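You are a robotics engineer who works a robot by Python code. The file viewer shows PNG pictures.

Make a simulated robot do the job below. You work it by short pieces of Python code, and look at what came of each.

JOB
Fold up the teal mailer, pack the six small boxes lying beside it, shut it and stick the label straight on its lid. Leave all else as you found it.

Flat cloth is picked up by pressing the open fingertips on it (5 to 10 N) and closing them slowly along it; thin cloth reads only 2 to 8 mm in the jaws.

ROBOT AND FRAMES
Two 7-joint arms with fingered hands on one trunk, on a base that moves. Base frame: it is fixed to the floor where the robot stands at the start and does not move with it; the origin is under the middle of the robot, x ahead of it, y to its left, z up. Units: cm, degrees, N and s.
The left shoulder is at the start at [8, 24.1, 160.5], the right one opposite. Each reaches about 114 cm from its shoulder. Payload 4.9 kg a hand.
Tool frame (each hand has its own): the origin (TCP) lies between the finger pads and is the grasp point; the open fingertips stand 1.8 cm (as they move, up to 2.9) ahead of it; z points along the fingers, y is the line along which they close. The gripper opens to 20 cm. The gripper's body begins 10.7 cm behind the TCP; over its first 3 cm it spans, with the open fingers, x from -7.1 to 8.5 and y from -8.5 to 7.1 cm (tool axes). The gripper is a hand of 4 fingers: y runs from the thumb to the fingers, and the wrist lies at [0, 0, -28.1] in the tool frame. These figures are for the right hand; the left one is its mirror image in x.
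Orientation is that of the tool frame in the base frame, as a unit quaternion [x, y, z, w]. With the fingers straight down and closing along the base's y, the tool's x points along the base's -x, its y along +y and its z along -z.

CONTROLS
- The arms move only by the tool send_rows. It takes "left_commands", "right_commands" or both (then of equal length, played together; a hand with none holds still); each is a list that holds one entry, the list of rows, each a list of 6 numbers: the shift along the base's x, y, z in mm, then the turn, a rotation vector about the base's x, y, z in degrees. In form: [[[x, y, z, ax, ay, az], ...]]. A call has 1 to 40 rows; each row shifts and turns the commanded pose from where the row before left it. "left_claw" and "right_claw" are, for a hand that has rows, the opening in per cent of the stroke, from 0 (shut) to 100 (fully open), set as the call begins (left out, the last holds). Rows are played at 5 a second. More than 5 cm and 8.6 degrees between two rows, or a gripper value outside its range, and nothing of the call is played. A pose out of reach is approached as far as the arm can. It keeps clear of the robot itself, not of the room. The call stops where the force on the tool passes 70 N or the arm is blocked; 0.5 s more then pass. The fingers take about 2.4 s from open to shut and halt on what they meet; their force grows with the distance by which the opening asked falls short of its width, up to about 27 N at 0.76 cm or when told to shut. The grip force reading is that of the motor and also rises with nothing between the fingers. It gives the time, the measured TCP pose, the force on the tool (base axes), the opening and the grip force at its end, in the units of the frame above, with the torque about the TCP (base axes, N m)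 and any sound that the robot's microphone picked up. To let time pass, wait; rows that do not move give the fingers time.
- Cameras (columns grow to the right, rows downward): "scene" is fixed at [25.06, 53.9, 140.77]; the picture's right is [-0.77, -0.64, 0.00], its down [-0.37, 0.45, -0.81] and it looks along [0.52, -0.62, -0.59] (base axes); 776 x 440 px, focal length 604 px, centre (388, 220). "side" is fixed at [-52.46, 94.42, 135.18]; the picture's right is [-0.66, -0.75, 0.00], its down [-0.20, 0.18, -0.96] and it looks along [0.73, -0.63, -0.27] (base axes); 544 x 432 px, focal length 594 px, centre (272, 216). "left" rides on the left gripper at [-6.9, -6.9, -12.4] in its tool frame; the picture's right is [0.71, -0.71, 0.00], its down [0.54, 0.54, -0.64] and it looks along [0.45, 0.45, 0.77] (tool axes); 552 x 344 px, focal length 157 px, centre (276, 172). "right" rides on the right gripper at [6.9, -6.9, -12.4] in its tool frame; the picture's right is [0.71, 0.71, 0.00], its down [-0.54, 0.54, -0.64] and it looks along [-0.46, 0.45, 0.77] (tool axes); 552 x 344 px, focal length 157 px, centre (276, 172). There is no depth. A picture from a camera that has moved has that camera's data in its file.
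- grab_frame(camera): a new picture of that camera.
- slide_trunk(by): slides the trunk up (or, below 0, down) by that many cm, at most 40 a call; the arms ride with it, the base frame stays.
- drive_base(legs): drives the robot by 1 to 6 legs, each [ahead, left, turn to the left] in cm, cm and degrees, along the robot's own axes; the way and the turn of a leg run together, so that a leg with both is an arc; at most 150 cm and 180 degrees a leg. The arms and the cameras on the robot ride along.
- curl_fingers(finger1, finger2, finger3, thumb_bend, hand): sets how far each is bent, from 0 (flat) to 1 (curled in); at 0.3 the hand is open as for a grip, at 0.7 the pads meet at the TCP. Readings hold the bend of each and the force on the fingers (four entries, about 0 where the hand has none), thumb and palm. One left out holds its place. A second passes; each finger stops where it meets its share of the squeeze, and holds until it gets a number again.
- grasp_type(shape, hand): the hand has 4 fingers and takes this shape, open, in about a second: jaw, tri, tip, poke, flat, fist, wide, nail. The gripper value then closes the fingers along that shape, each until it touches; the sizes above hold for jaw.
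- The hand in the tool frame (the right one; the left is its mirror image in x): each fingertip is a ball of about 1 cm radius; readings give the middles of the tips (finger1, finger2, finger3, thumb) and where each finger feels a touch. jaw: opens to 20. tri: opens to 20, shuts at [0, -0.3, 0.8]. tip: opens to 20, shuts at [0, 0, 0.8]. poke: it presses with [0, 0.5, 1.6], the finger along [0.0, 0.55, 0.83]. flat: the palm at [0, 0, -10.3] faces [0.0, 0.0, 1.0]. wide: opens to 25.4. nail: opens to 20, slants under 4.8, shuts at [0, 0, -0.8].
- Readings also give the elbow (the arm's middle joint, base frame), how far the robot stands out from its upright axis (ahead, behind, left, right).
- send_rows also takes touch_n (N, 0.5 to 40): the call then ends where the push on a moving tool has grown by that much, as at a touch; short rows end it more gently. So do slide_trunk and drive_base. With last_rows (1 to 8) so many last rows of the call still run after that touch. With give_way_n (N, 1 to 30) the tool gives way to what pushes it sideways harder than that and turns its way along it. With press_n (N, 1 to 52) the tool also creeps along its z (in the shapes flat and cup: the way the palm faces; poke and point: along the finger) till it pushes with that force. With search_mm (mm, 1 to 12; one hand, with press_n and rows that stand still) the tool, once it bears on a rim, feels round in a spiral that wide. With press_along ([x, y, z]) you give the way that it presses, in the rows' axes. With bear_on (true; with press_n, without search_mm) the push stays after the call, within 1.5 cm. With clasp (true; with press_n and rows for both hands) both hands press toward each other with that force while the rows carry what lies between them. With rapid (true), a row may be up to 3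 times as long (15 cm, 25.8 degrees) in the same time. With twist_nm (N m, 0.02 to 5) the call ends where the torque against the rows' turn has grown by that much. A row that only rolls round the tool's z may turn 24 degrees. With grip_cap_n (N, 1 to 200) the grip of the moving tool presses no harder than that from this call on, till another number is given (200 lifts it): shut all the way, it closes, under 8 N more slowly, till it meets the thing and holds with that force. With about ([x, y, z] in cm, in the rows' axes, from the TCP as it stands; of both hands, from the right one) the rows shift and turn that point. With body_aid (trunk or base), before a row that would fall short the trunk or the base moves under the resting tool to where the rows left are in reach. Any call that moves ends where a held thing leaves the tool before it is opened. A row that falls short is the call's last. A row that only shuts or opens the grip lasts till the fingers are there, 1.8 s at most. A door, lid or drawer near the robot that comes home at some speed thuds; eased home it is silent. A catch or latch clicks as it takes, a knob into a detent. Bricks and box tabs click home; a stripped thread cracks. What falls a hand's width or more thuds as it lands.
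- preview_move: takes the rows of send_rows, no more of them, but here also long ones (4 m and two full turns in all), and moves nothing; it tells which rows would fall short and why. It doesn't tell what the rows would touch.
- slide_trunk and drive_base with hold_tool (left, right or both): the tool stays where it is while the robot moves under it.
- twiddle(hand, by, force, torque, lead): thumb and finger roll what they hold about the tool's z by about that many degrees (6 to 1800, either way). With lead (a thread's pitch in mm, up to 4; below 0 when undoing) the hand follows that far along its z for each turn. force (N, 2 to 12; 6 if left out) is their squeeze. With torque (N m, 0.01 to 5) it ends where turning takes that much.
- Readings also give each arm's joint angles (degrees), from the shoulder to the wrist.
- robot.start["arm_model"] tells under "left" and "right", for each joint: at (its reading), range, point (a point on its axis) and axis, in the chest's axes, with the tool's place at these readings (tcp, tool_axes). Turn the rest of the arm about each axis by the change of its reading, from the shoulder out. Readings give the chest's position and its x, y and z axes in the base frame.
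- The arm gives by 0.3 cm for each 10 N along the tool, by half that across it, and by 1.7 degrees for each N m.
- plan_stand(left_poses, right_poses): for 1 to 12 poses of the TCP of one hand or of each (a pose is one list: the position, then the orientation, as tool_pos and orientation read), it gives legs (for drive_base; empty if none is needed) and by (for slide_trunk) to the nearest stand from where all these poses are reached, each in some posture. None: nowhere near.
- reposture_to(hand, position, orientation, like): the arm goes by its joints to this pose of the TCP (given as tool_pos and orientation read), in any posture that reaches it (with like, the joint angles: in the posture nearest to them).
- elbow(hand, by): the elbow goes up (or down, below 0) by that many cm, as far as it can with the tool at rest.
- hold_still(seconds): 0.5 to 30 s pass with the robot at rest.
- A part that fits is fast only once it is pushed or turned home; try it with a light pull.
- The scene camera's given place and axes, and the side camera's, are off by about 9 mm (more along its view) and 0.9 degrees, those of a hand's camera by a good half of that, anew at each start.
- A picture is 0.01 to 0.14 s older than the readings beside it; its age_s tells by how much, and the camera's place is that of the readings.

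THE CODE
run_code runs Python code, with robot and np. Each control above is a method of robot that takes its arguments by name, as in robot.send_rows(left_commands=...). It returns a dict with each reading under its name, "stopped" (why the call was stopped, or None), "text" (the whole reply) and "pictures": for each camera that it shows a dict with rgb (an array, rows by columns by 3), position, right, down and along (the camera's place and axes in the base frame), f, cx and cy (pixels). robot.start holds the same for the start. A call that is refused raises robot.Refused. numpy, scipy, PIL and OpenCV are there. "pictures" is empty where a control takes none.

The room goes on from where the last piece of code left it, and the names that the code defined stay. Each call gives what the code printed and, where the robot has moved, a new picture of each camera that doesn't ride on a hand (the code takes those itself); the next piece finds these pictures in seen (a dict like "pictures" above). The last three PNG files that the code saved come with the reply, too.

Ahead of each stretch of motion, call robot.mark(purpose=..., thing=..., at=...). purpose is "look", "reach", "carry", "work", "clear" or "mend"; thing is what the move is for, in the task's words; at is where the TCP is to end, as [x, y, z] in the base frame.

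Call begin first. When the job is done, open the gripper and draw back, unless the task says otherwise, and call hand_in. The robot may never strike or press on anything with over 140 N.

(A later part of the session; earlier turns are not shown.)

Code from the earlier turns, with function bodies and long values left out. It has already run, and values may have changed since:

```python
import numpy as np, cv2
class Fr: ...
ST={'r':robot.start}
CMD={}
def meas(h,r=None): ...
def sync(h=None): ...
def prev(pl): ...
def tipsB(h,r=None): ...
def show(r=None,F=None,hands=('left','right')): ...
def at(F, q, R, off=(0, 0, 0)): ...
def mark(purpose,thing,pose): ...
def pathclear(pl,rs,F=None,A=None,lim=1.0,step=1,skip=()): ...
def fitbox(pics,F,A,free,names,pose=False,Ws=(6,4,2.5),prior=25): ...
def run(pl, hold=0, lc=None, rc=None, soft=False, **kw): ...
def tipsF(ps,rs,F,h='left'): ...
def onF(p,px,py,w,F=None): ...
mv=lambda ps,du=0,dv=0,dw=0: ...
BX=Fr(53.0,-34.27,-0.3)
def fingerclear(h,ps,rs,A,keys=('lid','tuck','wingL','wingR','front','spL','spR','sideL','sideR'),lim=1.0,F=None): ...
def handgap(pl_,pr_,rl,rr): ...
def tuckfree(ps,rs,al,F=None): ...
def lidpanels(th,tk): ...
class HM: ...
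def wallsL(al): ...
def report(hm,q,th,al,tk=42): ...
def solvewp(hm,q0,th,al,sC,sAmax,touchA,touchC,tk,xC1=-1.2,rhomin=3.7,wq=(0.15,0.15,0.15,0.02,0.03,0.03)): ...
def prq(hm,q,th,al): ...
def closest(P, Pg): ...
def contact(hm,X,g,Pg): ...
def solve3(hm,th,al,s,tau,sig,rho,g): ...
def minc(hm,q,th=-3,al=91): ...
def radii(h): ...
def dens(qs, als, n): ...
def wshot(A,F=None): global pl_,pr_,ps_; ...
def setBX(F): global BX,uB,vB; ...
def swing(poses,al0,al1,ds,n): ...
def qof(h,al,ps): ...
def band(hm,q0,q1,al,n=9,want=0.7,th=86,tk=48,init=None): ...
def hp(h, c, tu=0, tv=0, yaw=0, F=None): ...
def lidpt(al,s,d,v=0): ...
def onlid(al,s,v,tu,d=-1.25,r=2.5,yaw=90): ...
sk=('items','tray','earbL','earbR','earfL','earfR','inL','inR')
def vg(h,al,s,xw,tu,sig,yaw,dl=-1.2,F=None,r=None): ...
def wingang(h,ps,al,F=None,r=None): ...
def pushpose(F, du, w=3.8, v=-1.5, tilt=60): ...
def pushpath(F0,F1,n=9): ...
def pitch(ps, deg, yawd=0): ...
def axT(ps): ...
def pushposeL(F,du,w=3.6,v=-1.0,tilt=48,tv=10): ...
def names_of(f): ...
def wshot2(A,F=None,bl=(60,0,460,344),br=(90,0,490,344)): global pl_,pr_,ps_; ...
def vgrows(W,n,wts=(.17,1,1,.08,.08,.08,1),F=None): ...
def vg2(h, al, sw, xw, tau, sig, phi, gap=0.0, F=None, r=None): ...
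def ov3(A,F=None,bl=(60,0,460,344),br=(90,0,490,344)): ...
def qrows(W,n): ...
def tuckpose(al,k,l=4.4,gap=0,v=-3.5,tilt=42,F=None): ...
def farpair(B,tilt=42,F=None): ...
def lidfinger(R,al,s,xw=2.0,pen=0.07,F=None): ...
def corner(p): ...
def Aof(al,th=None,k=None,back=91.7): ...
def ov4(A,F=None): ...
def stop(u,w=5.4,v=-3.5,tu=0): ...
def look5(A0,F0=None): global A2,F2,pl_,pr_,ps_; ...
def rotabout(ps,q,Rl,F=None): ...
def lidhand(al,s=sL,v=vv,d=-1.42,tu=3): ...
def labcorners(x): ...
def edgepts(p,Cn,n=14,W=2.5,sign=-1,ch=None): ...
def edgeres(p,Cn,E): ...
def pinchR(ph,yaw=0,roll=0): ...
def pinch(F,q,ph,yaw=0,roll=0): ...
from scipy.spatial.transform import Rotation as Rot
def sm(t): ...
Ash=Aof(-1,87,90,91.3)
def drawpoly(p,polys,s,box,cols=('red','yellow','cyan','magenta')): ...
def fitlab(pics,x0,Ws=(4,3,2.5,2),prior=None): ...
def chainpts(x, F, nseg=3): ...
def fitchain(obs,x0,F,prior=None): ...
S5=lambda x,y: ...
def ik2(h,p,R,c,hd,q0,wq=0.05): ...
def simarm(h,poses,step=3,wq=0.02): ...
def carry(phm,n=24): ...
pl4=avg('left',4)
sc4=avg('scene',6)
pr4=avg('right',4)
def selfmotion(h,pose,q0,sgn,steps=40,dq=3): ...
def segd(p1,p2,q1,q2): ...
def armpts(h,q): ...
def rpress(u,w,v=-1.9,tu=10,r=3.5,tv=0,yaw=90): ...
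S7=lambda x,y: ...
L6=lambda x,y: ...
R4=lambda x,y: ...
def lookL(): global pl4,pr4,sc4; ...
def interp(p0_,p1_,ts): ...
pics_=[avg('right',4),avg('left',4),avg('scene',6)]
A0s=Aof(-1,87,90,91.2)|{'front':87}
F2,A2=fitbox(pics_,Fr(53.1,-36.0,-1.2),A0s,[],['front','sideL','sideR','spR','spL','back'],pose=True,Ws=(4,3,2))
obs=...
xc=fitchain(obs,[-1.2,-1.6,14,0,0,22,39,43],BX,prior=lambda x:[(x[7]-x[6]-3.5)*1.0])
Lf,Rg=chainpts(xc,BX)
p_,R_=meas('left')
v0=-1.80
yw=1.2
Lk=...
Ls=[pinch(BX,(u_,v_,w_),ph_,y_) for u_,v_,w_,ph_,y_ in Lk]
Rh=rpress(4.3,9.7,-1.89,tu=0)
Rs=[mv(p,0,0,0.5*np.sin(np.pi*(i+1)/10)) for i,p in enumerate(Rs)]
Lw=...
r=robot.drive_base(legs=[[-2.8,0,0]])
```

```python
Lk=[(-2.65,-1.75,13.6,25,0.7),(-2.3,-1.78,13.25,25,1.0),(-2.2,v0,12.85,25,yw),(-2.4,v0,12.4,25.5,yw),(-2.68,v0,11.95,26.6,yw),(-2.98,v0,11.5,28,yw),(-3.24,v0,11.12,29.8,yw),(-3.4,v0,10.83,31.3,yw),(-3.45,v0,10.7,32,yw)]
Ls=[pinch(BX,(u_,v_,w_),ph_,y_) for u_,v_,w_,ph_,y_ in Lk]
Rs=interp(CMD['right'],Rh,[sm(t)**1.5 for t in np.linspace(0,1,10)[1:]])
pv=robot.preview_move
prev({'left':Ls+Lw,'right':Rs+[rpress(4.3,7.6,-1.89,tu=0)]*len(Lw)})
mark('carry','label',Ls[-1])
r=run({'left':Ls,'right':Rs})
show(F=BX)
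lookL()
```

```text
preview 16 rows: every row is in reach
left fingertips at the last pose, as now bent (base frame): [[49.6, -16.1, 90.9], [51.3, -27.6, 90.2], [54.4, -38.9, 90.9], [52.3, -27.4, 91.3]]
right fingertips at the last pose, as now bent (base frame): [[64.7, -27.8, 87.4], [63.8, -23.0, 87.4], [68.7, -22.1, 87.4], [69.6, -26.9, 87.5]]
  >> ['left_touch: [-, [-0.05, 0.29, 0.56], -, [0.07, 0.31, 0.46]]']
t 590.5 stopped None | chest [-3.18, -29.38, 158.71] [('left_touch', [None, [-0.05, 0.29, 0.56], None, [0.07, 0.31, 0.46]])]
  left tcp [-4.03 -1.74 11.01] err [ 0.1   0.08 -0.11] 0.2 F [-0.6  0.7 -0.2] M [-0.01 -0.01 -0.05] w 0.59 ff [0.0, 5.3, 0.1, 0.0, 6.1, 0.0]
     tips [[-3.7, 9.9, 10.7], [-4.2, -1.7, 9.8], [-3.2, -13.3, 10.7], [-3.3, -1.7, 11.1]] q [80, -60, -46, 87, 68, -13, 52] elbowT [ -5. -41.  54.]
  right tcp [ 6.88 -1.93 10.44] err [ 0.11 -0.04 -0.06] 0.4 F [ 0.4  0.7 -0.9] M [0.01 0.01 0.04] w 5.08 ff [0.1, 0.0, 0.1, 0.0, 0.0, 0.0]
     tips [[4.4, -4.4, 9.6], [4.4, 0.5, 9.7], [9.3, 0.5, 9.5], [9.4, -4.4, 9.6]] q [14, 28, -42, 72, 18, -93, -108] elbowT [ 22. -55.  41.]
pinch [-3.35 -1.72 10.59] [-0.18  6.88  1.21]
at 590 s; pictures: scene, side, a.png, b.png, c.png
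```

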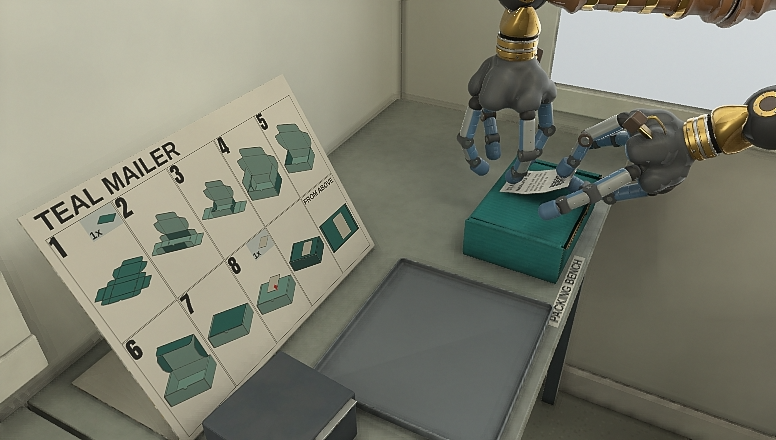

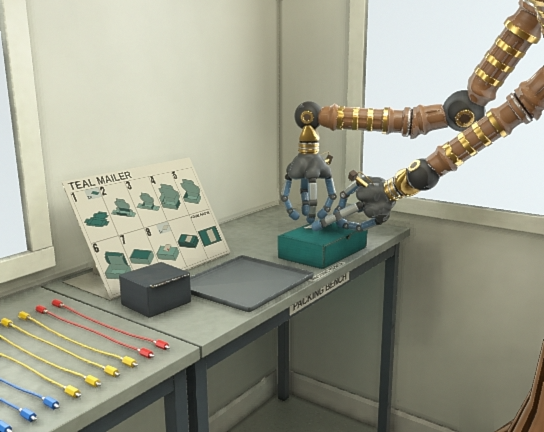

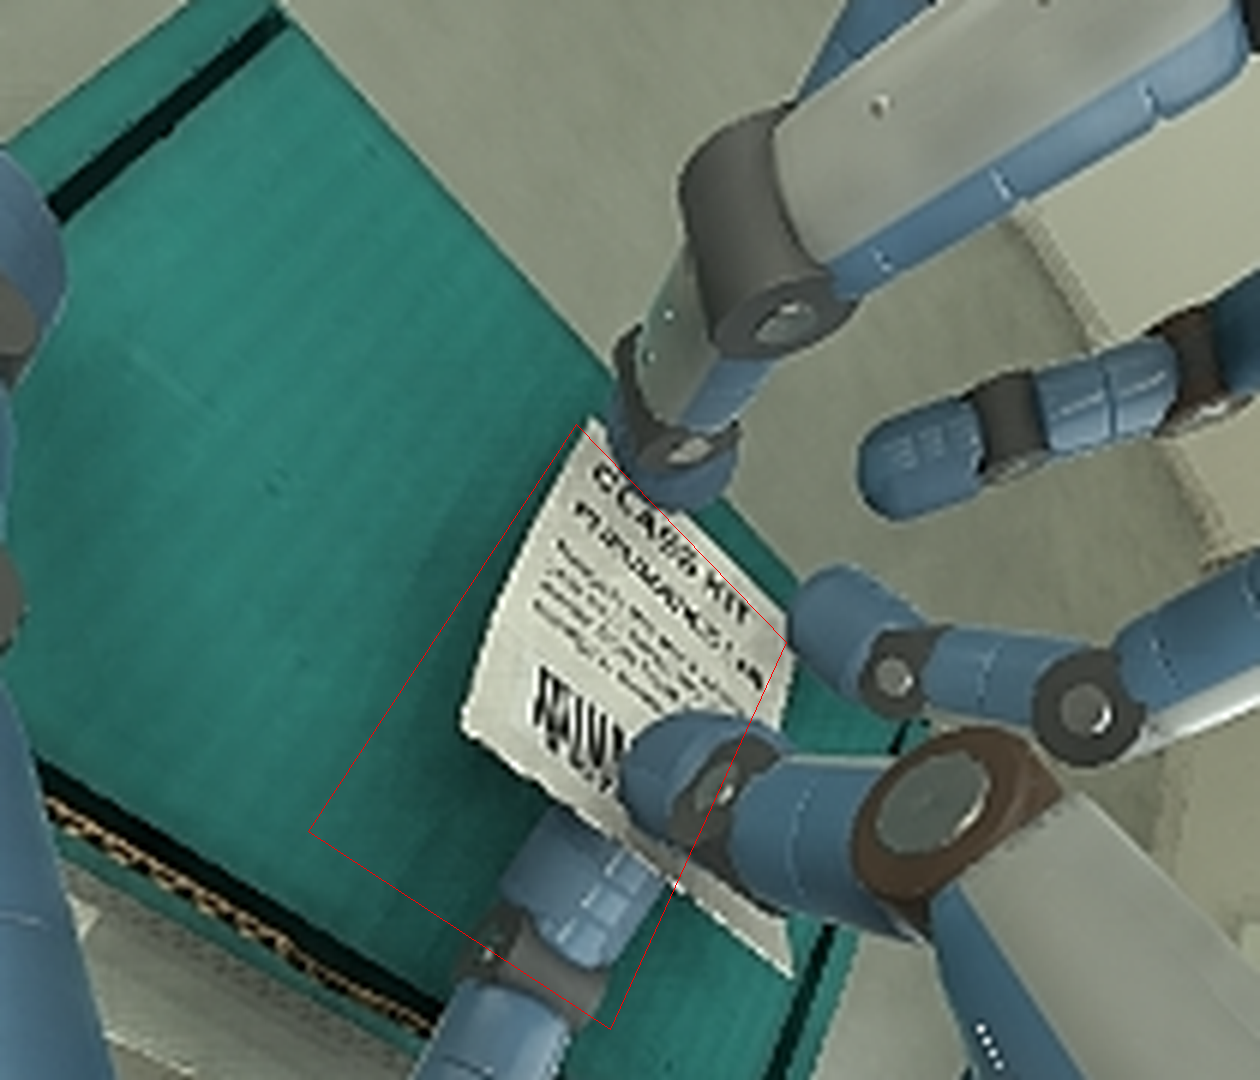

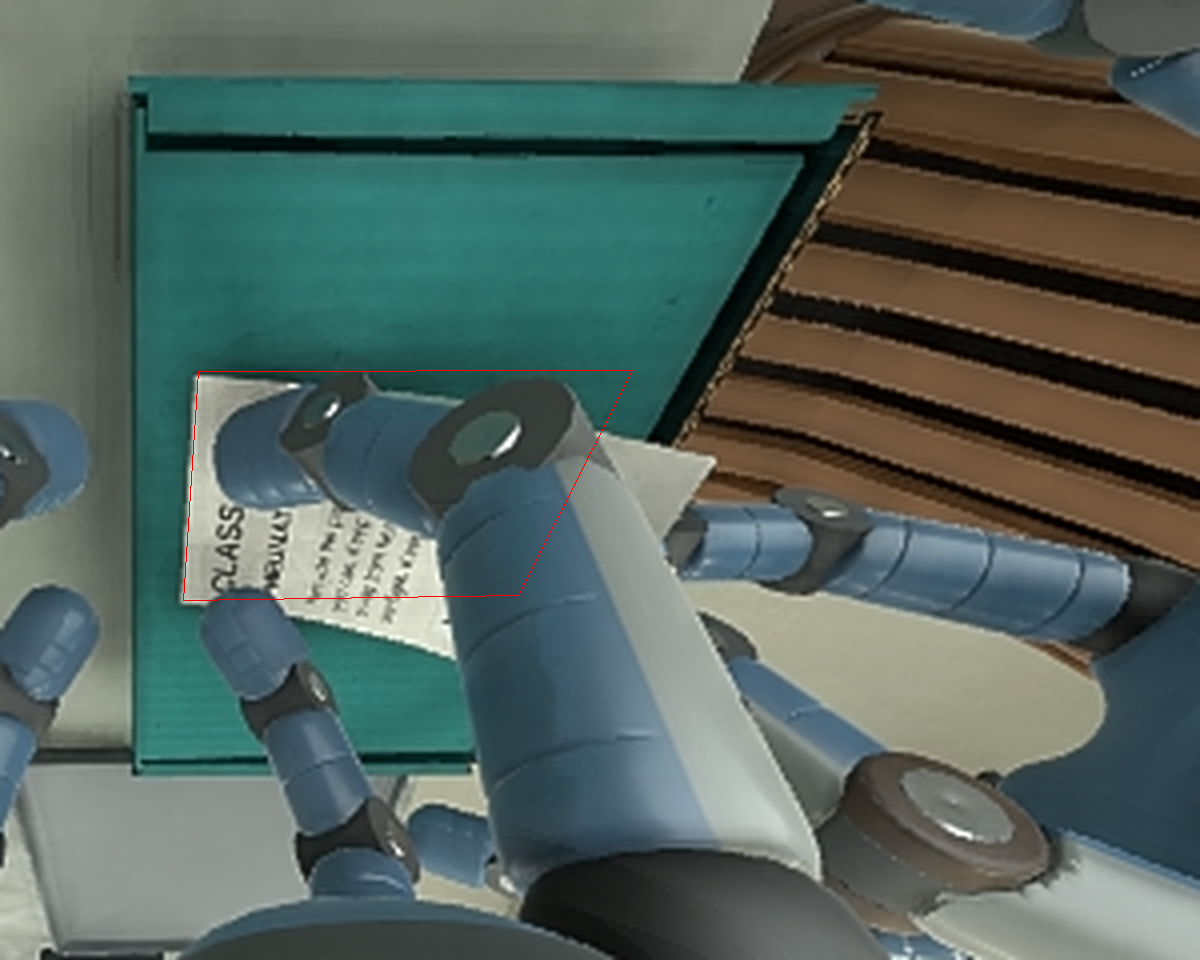

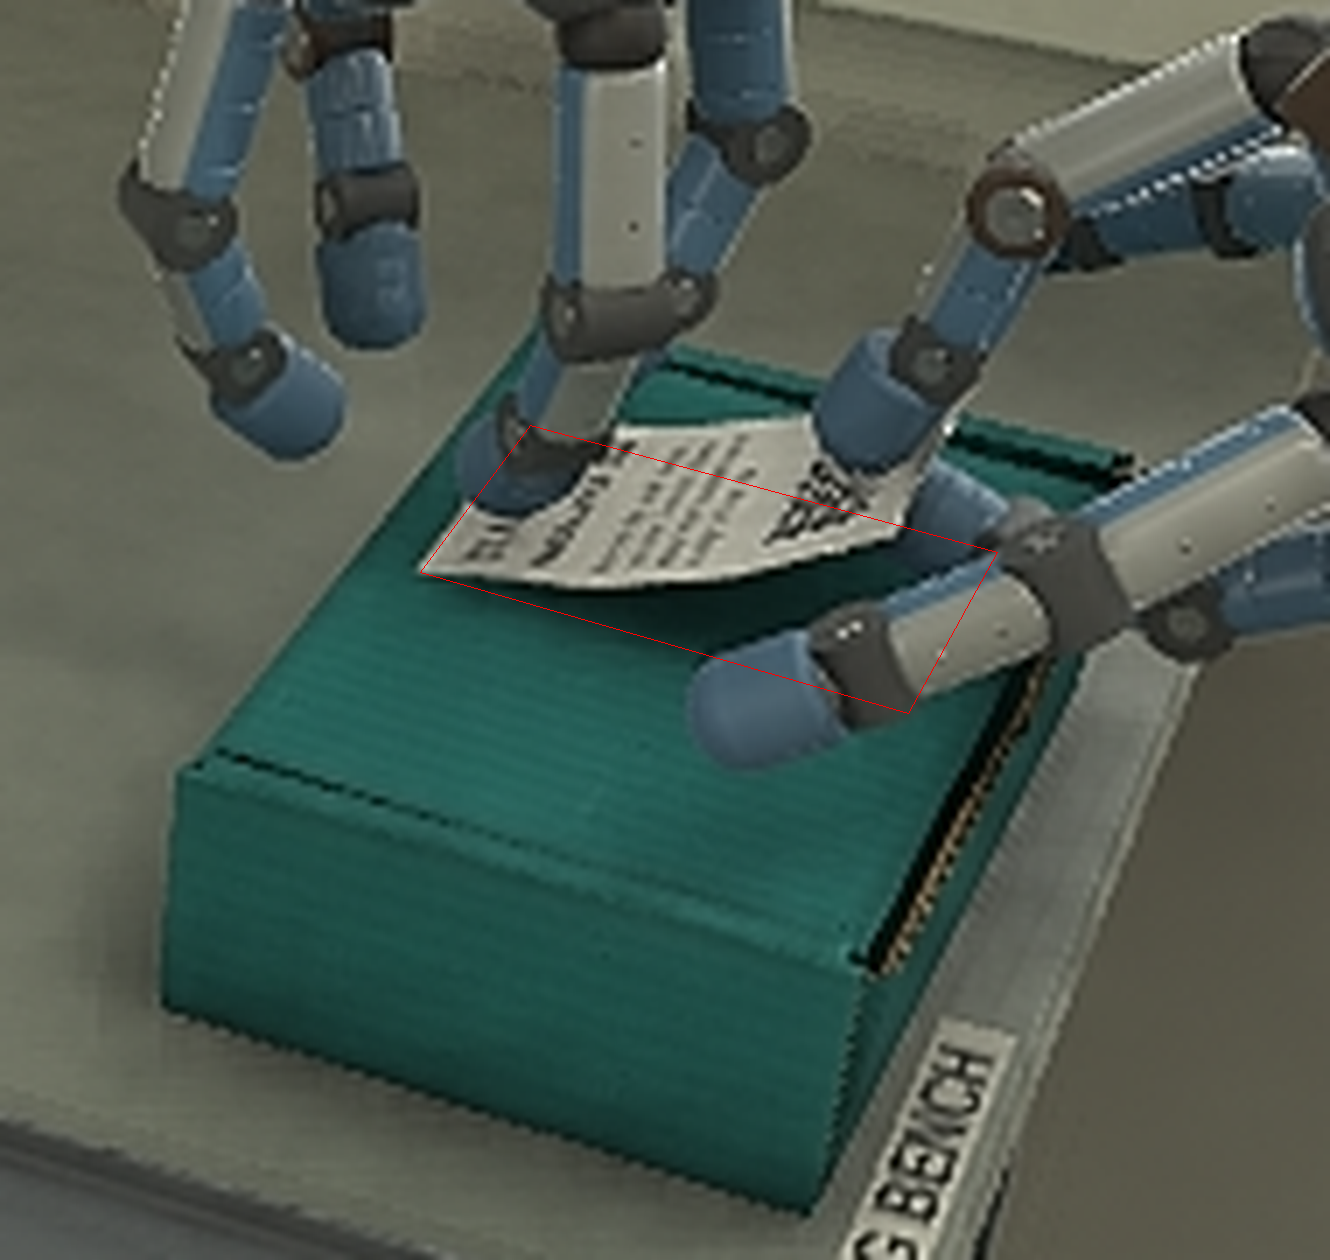

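```python
Rs=[rpress(4.2,w_,-1.89,tu=0) for w_ in (9.15,8.6,8.2,7.95,7.7,7.45,7.3)]
Ls=[pinch(BX,(-3.45+d_,v0,10.7),32,yw) for d_ in (0,0,0.08,0.22,0.3,0.3,0.3)]
mark('work','label',Rs[-1])
r=run({'left':Ls,'right':Rs},hold=2,touch_n=22)
show(F=BX)
mark('clear','label',Ls[-1])
t0=r['clock']
r=run({'left':[Ls[-1]]},lc=7,grip_cap_n=200,soft=True)
print('dt',r['clock']-t0,r['left_grip_width'],r['left_fingertips'],r['left_finger forces'],r['left_wrist_force'])
show(F=BX)
lookL()
```

```text
>> ['left_mean force: [0.47, 0.06, -0.12]', 'left_touch: [-, [0.0, 0.29, 0.7], -, [-0.03, 0.29, 0.45]]', 'right_mean force: [-3.74, -1.03, 17.79]', 'right_touch: [[3.14, -0.62, 1.88], [-0.56, 3.33, 1.91], -, -]']
t 592.8 stopped None | chest [-3.33, -29.36, 158.76] [('left_touch', [None, [0.0, 0.29, 0.7], None, [-0.03, 0.29, 0.45]]), ('right_touch', [[3.14, -0.62, 1.88], [-0.56, 3.33, 1.91], None, None])]
  left tcp [-3.88 -1.86 10.91] err [-0.05 -0.04 -0.21] 0.2 F [ 0.7 -0.  -0.1] M [-0.01 -0.01  0.01] w 0.56 ff [0.0, 5.2, 0.0, 0.1, 5.7, 0.1]
     tips [[-3.6, 9.7, 10.6], [-4.0, -1.9, 9.7], [-3.1, -13.4, 10.6], [-3.1, -1.8, 11.0]] q [79, -59, -47, 87, 66, -11, 56] elbowT [ -6. -40.  53.]
  right tcp [ 6.92 -2.05  8.67] err [ 0.24 -0.16  0.57] 0.4 F [-3.5  0.5 18.2] M [0.01 0.42 0.01] w 5.05 ff [9.3, 9.7, 0.0, 0.0, 0.0, 0.0]
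     tips [[4.4, -4.5, 7.8], [4.5, 0.3, 7.9], [9.4, 0.4, 7.8], [9.4, -4.5, 7.8]] q [13, 28, -42, 69, 18, -90, -108] elbowT [ 22. -54.  40.]
  >> ['left_mean force: [-0.23, -0.02, 0.17]', 'left_touch: [-, [0.0, 0.68, 0.61], -, -]', 'right_mean force: [-3.28, -1.04, 18.8]', 'right_touch: [[3.29, -0.6, 1.86], [-0.65, 3.25, 1.87], -, -]']
dt 1.0 1.45 [[-11.59, -0.07, 0.59], [0.05, 1.48, 0.61], [11.6, -0.01, 0.63], [0.02, -0.85, 0.58]] [0.0, 0.9, 0.0, 0.0, 0.0, 0.0] [-1.1, 0.0, 0.2]
t 593.8 stopped None | chest [-3.31, -29.36, 158.76] [('left_touch', [None, [0.0, 0.68, 0.61], None, None]), ('right_touch', [[3.29, -0.6, 1.86], [-0.65, 3.25, 1.87], None, None])]
  left tcp [-3.88 -1.85 10.92] err [-0.05 -0.03 -0.2 ] 0.2 F [-1.1  0.2  0.2] M [0.   0.   0.03] w 1.45 ff [0.0, 0.9, 0.0, 0.0, 0.0, 0.0]
     tips [[-3.6, 9.8, 10.6], [-4.1, -1.9, 9.3], [-3.1, -13.4, 10.6], [-2.9, -1.8, 11.3]] q [79, -59, -47, 87, 66, -11, 56] elbowT [ -6. -40.  53.]
  right tcp [ 6.96 -2.04  8.66] err [ 0.29 -0.15  0.56] 0.4 F [-2.6  0.1 17.8] M [-0.03  0.4   0.02] w 5.08 ff [9.3, 8.7, 0.0, 0.1, 0.0, 0.0]
     tips [[4.5, -4.5, 7.8], [4.5, 0.4, 7.9], [9.4, 0.4, 7.8], [9.4, -4.5, 7.8]] q [13, 28, -42, 69, 18, -90, -109] elbowT [ 22. -54.  40.]
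pinch [-3.2  -1.83 10.5 ] [-0.21  6.86  1.09]
at 594 s; pictures: scene, side, a.png, b.png, c.png
```

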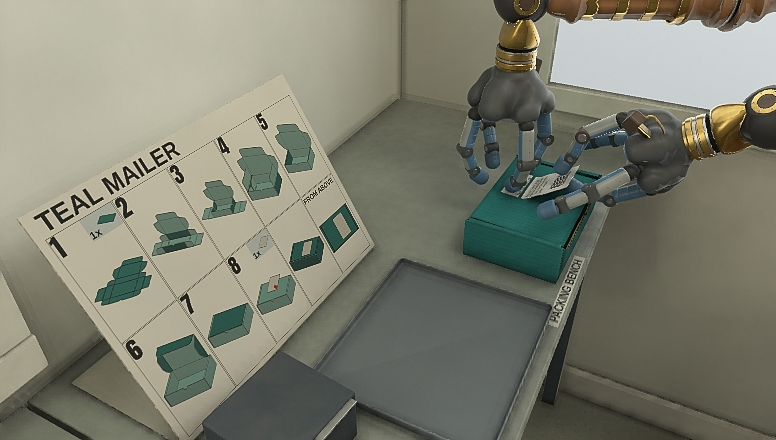

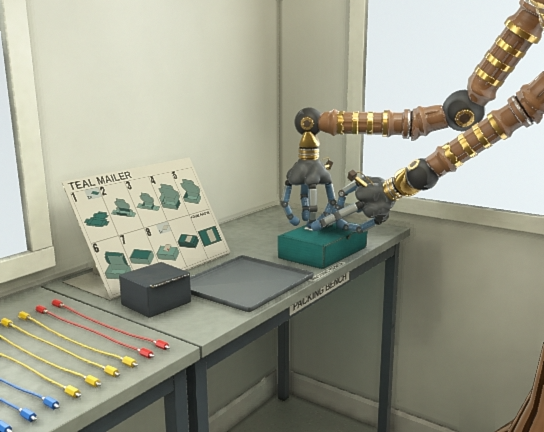

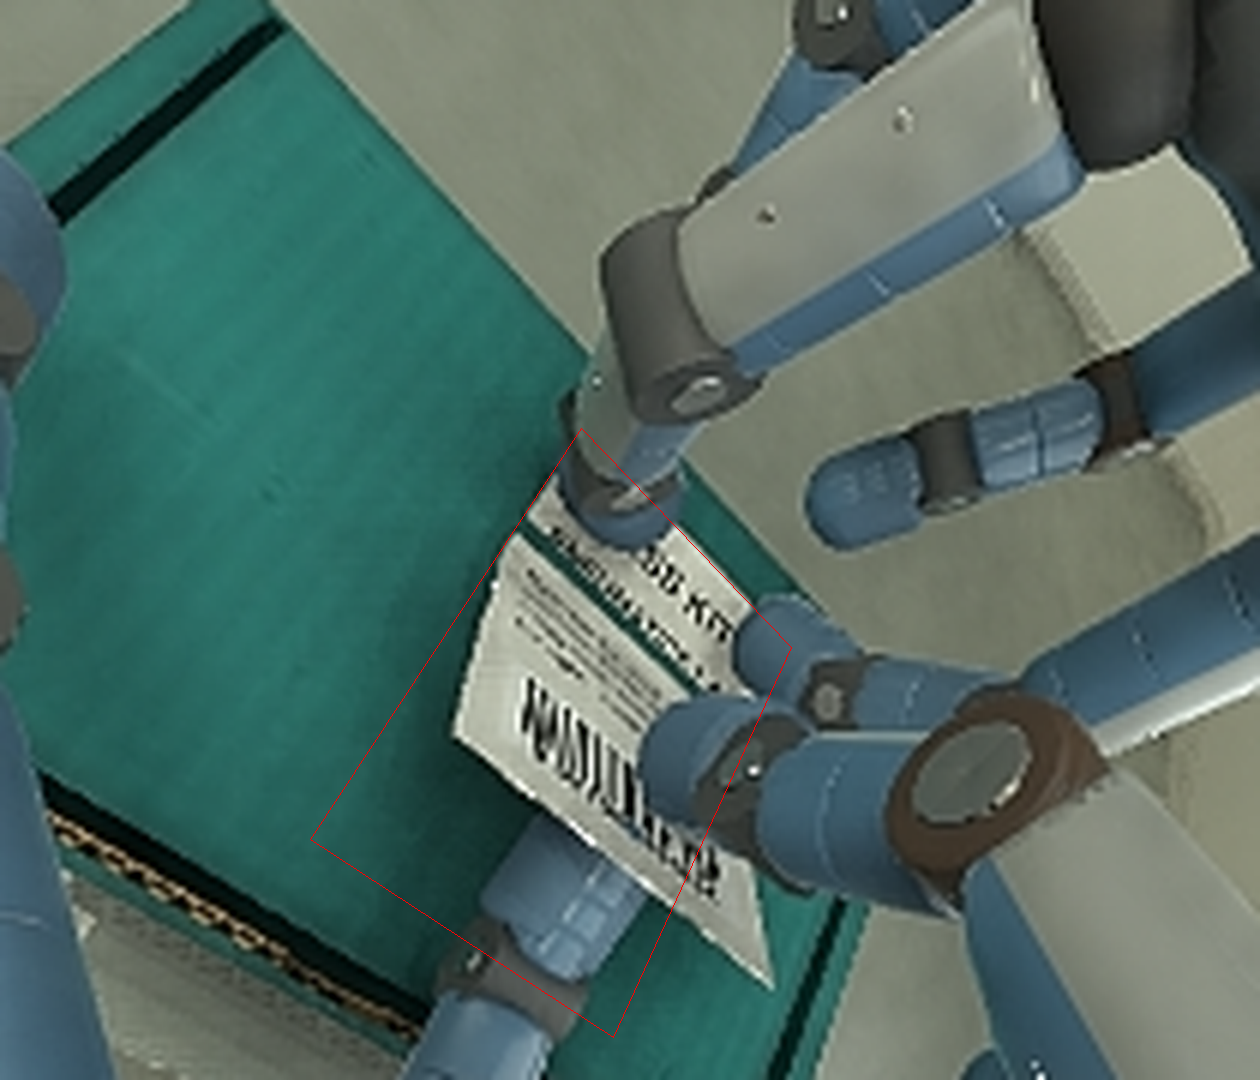

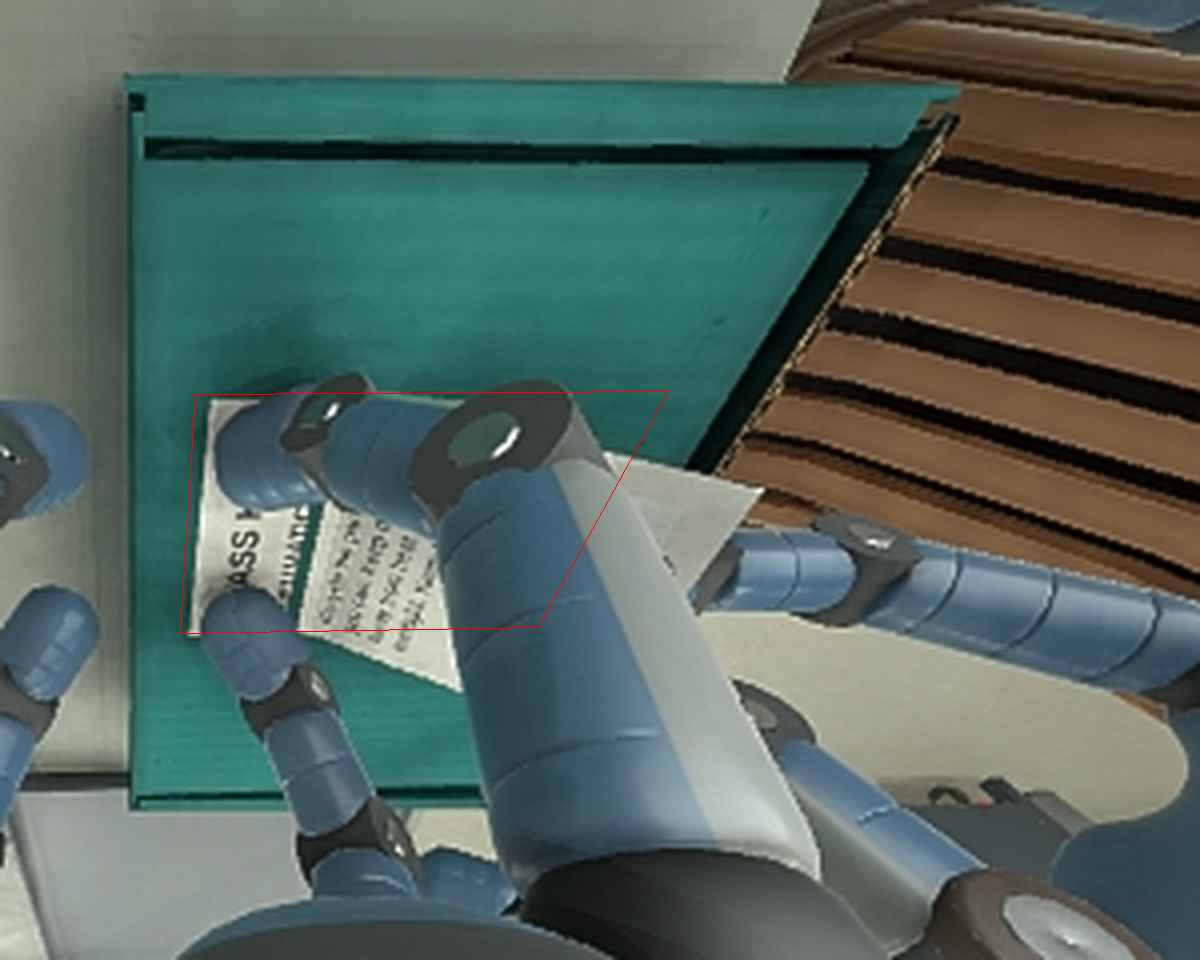

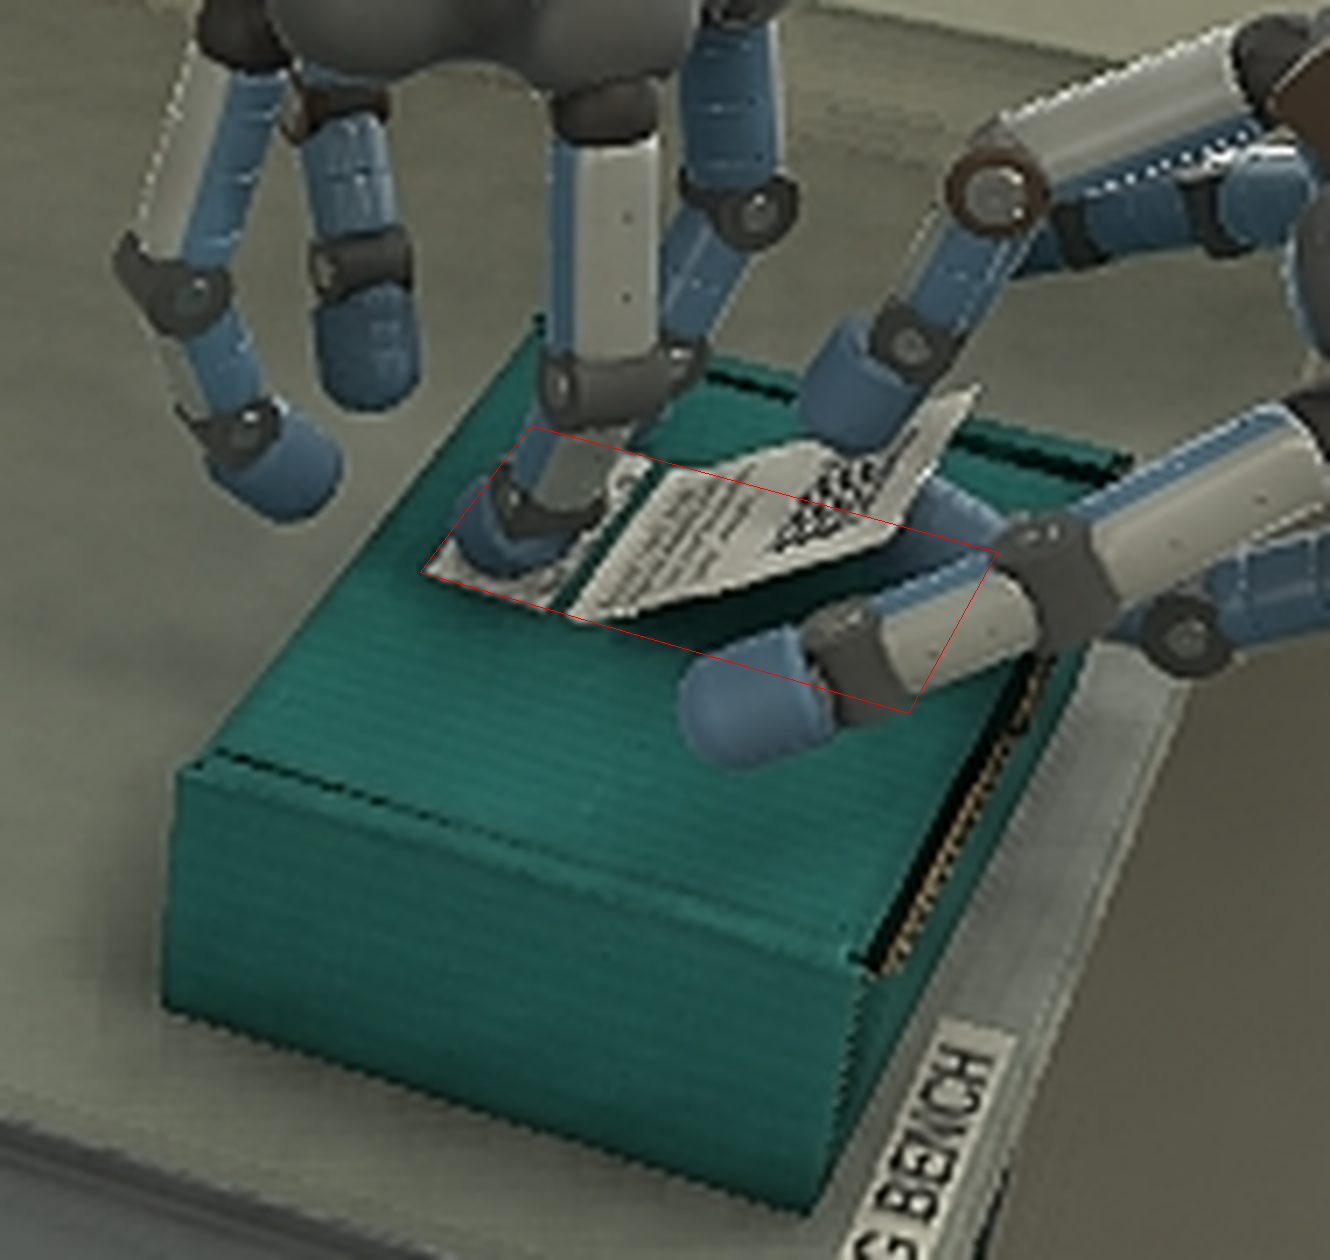

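```python
Ls=[pinch(BX,(u_,v0,w_),ph_,yw) for u_,w_,ph_ in ((-3.4,10.7,32.5),(-3.8,10.65,33.5),(-4.2,10.6,34.5),(-4.65,10.55,35.5),(-5.1,10.5,36.5),(-5.6,10.45,37.5),(-6.2,10.45,38.5),(-6.8,10.45,39.5),(-7.3,10.5,40))]
pathclear({'left':Ls},{'left':[11.6,1.5,11.6,1.0],'right':[3.5]*4},BX,Ash,lim=0.8,skip=sk)
mark('clear','label',Ls[-1])
r=run({'left':Ls},touch_n=7)
print(r['left_grip_width'],r['left_fingertips'],r['left_finger forces'],r['left_wrist_force'])
show(F=BX)
lookL()
```

```text
>> ['left_touch: [-, [0.02, 0.39, 0.51], -, -]', 'right_touch: [[3.44, -0.53, 1.98], -, -, -]', "stopped in row 4 (left hand): the force on the tool changed by as much as was asked; the commanded pose now lies on the row's line, as far along as the tool got"]
1.35 [[-11.59, -0.07, 0.59], [0.02, 1.3, 0.45], [11.6, -0.01, 0.63], [0.02, -0.85, 0.58]] [0.1, 0.5, 0.0, 0.1, 0.0, 0.1] [1.9, -0.3, -1.0]
t 595.3 stopped stopped in row 4 (left hand): the force on the tool changed by as much as was asked; the commanded pose now lies on the row's line, as far along as the tool got | chest [-3.07, -29.48, 158.83] [('left_touch', [None, [0.02, 0.39, 0.51], None, None]), ('right_touch', [[3.44, -0.53, 1.98], None, None, None])]
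  left tcp [-4.36 -1.78 10.87] err [0. 0. 0.] 0.0 F [ 1.8 -0.6 -1. ] M [0.03 0.01 0.01] w 1.35 ff [0.1, 0.5, 0.0, 0.1, 0.0, 0.1]
     tips [[-4.1, 9.8, 10.6], [-4.7, -1.8, 9.5], [-3.6, -13.4, 10.5], [-3.4, -1.8, 11.2]] q [81, -62, -44, 88, 59, -14, 58] elbowT [ -5. -42.  55.]
  right tcp [ 7.01 -2.02  8.78] err [ 0.33 -0.13  0.68] 0.8 F [-0.7  0.8  3.6] M [-0.06  0.07 -0.01] w 5.01 ff [2.7, 0.0, 0.1, 0.1, 0.1, 0.0]
     tips [[4.4, -4.5, 7.9], [4.4, 0.5, 7.9], [9.4, 0.4, 7.9], [9.5, -4.5, 7.9]] q [13, 28, -42, 69, 18, -91, -108] elbowT [ 22. -55.  41.]
pinch [-3.7  -1.76 10.42] [-0.09  9.17  1.25]
at 595 s; pictures: scene, side, a.png, b.png, c.png
```

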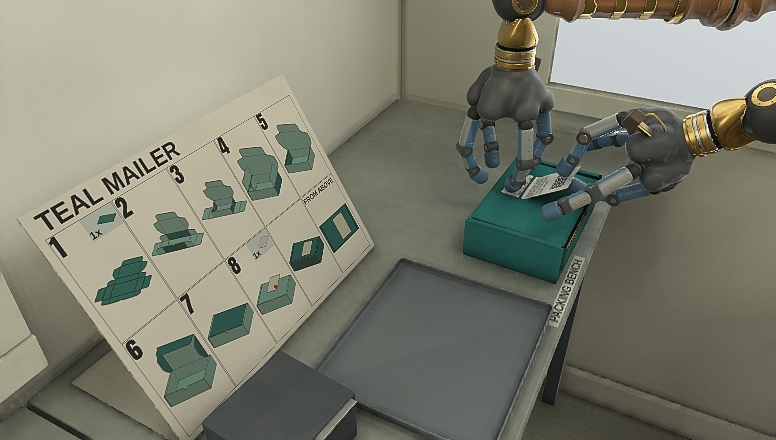

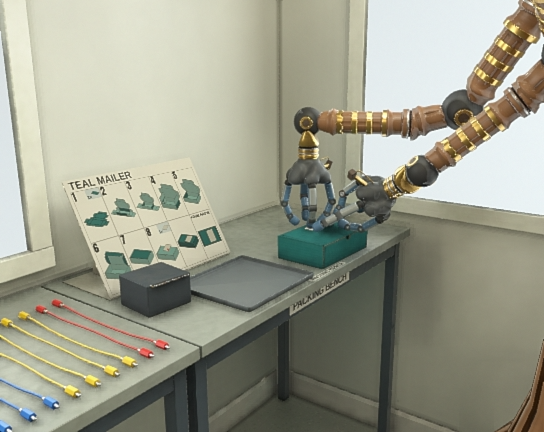

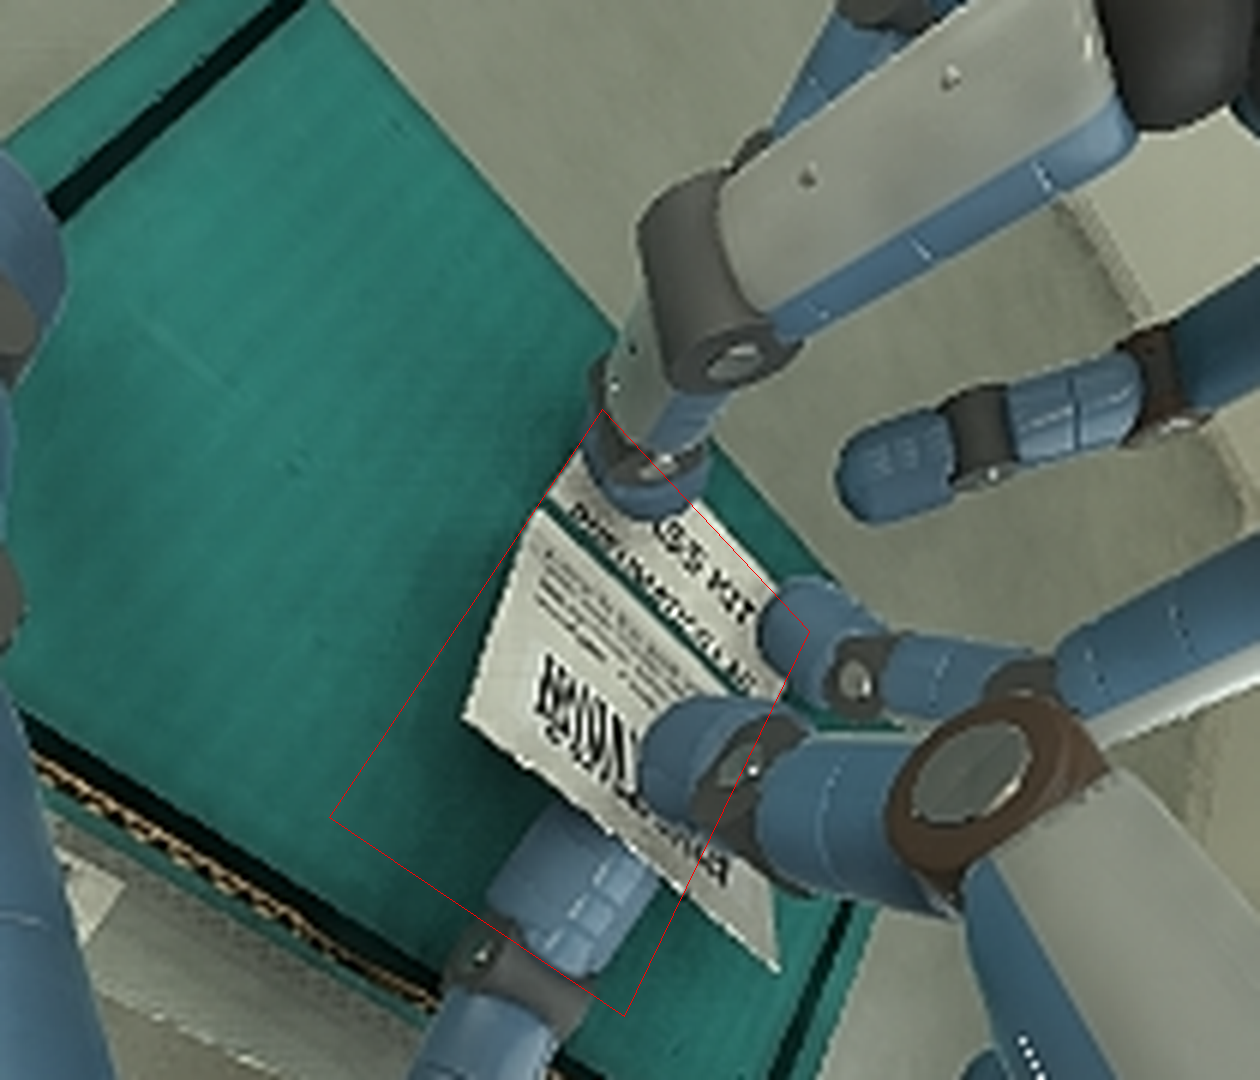

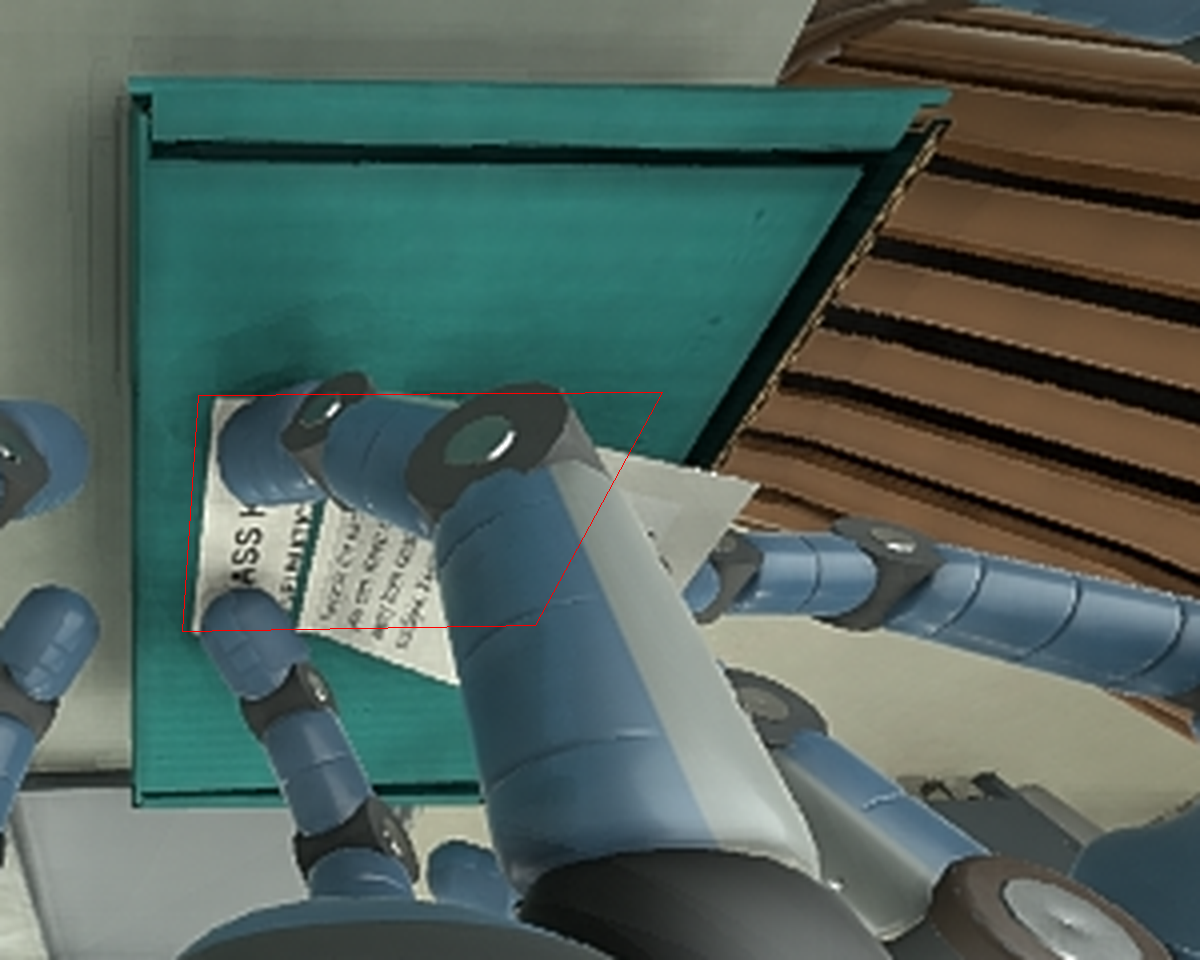

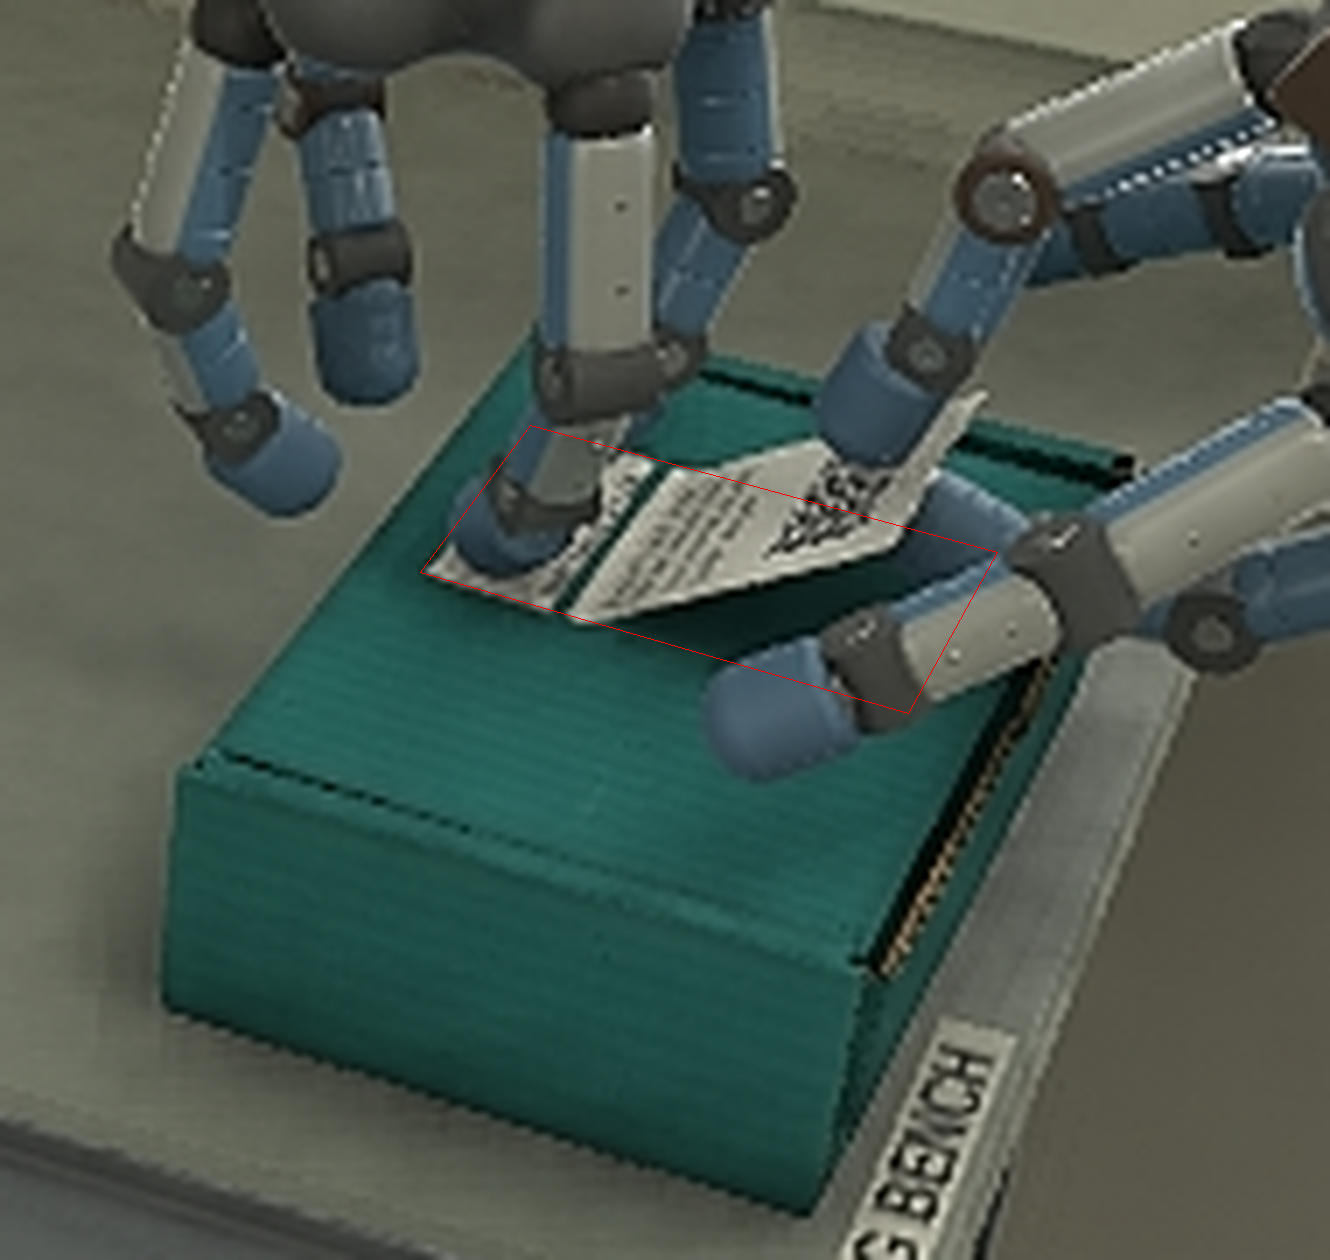

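```python
sync('left'); sync('right')
TB=np.array([0.02,1.3,0.45])
def ballpose(u_,w_,ph_): return at(BX,(u_,-1.8,w_),pinchR(ph_,yw),TB)
H2=np.array([1.8,6.7]); b0=tipsF('left',BX)[1] if False else BX.inv(tipsB('left'))[1]; print(b0)
d0=np.hypot(*(b0[[0,2]]-H2)); a0_=np.degrees(np.arctan2(b0[2]-H2[1],H2[0]-b0[0])); print(d0,a0_)
def arcpose(d_,an_,ph_): return ballpose(H2[0]-d_*np.cos(np.radians(an_)),H2[1]+d_*np.sin(np.radians(an_)),ph_)
ts=[0.08,0.22,0.4,0.6,0.78,0.92,1]
La=[arcpose(d0+0.12*t,a0_+(15.5-a0_)*t**1.3,34.2+(48-34.2)*t) for t in ts]
Lb=[arcpose(d0+0.12+x_,15.5,48) for x_ in (0.3,0.6,0.9,1.2,1.6,2.0,2.5)]
Ra=[mv(CMD['right'],0,0,-x_) for x_ in (0.3,0.55,0.68,0.68,0.68,0.68,0.68)]
pathclear({'left':La+Lb},{'left':[11.6,1.3,11.6,0.9],'right':[3.5]*4},BX,Ash,lim=0.8,step=2,skip=sk)
prev({'left':La+Lb,'right':Ra+[Ra[-1]]*len(Lb)})
simarm('left',La+Lb,step=3)
```

```text
[-4.71777637 -1.80320502  9.54166669]
7.110307894190158 23.556582617874444
6 l {'front': (0.7, 'f2dist')}
preview 14 rows: every row is in reach
left fingertips at the last pose, as now bent (base frame): [[51.1, -15.8, 90.1], [52.5, -27.4, 89.3], [55.8, -38.5, 90.1], [54.1, -27.0, 90.7]]
right fingertips at the last pose, as now bent (base frame): [[64.7, -27.9, 87.1], [63.7, -22.9, 87.1], [68.7, -22.0, 87.2], [69.6, -26.9, 87.2]]
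[ 49. -38.  11.] [ 84. -64. -43.  88.  55. -15.  58.] 0.0 elbow [ -3. -43.  56.] wrist [ 26. -38.  27.]
[ 49. -38.  10.] [ 86. -66. -44.  90.  20. -14.  90.] 0.02 elbow [ -1. -44.  58.] wrist [ 28. -38.  29.]
[ 49. -38.  10.] [ 87. -66. -47.  90. -10. -16. 119.] 0.01 elbow [ -1. -44.  58.] wrist [ 30. -38.  31.]
[ 48. -38.  10.] [ 85. -66. -47.  91. -11. -16. 121.] 0.0 elbow [ -2. -44.  58.] wrist [ 29. -38.  31.]
[ 47. -38.  10.] [ 83. -66. -47.  93. -12. -17. 123.] 0.0 elbow [ -3. -44.  58.] wrist [ 28. -38.  31.]
[ 46. -38.  11.] [ 83. -66. -46.  93. -12. -17. 124.] 0.0 elbow [ -4. -44.  58.] wrist [ 28. -38.  31.]
at 595 s; pictures: scene, side
```

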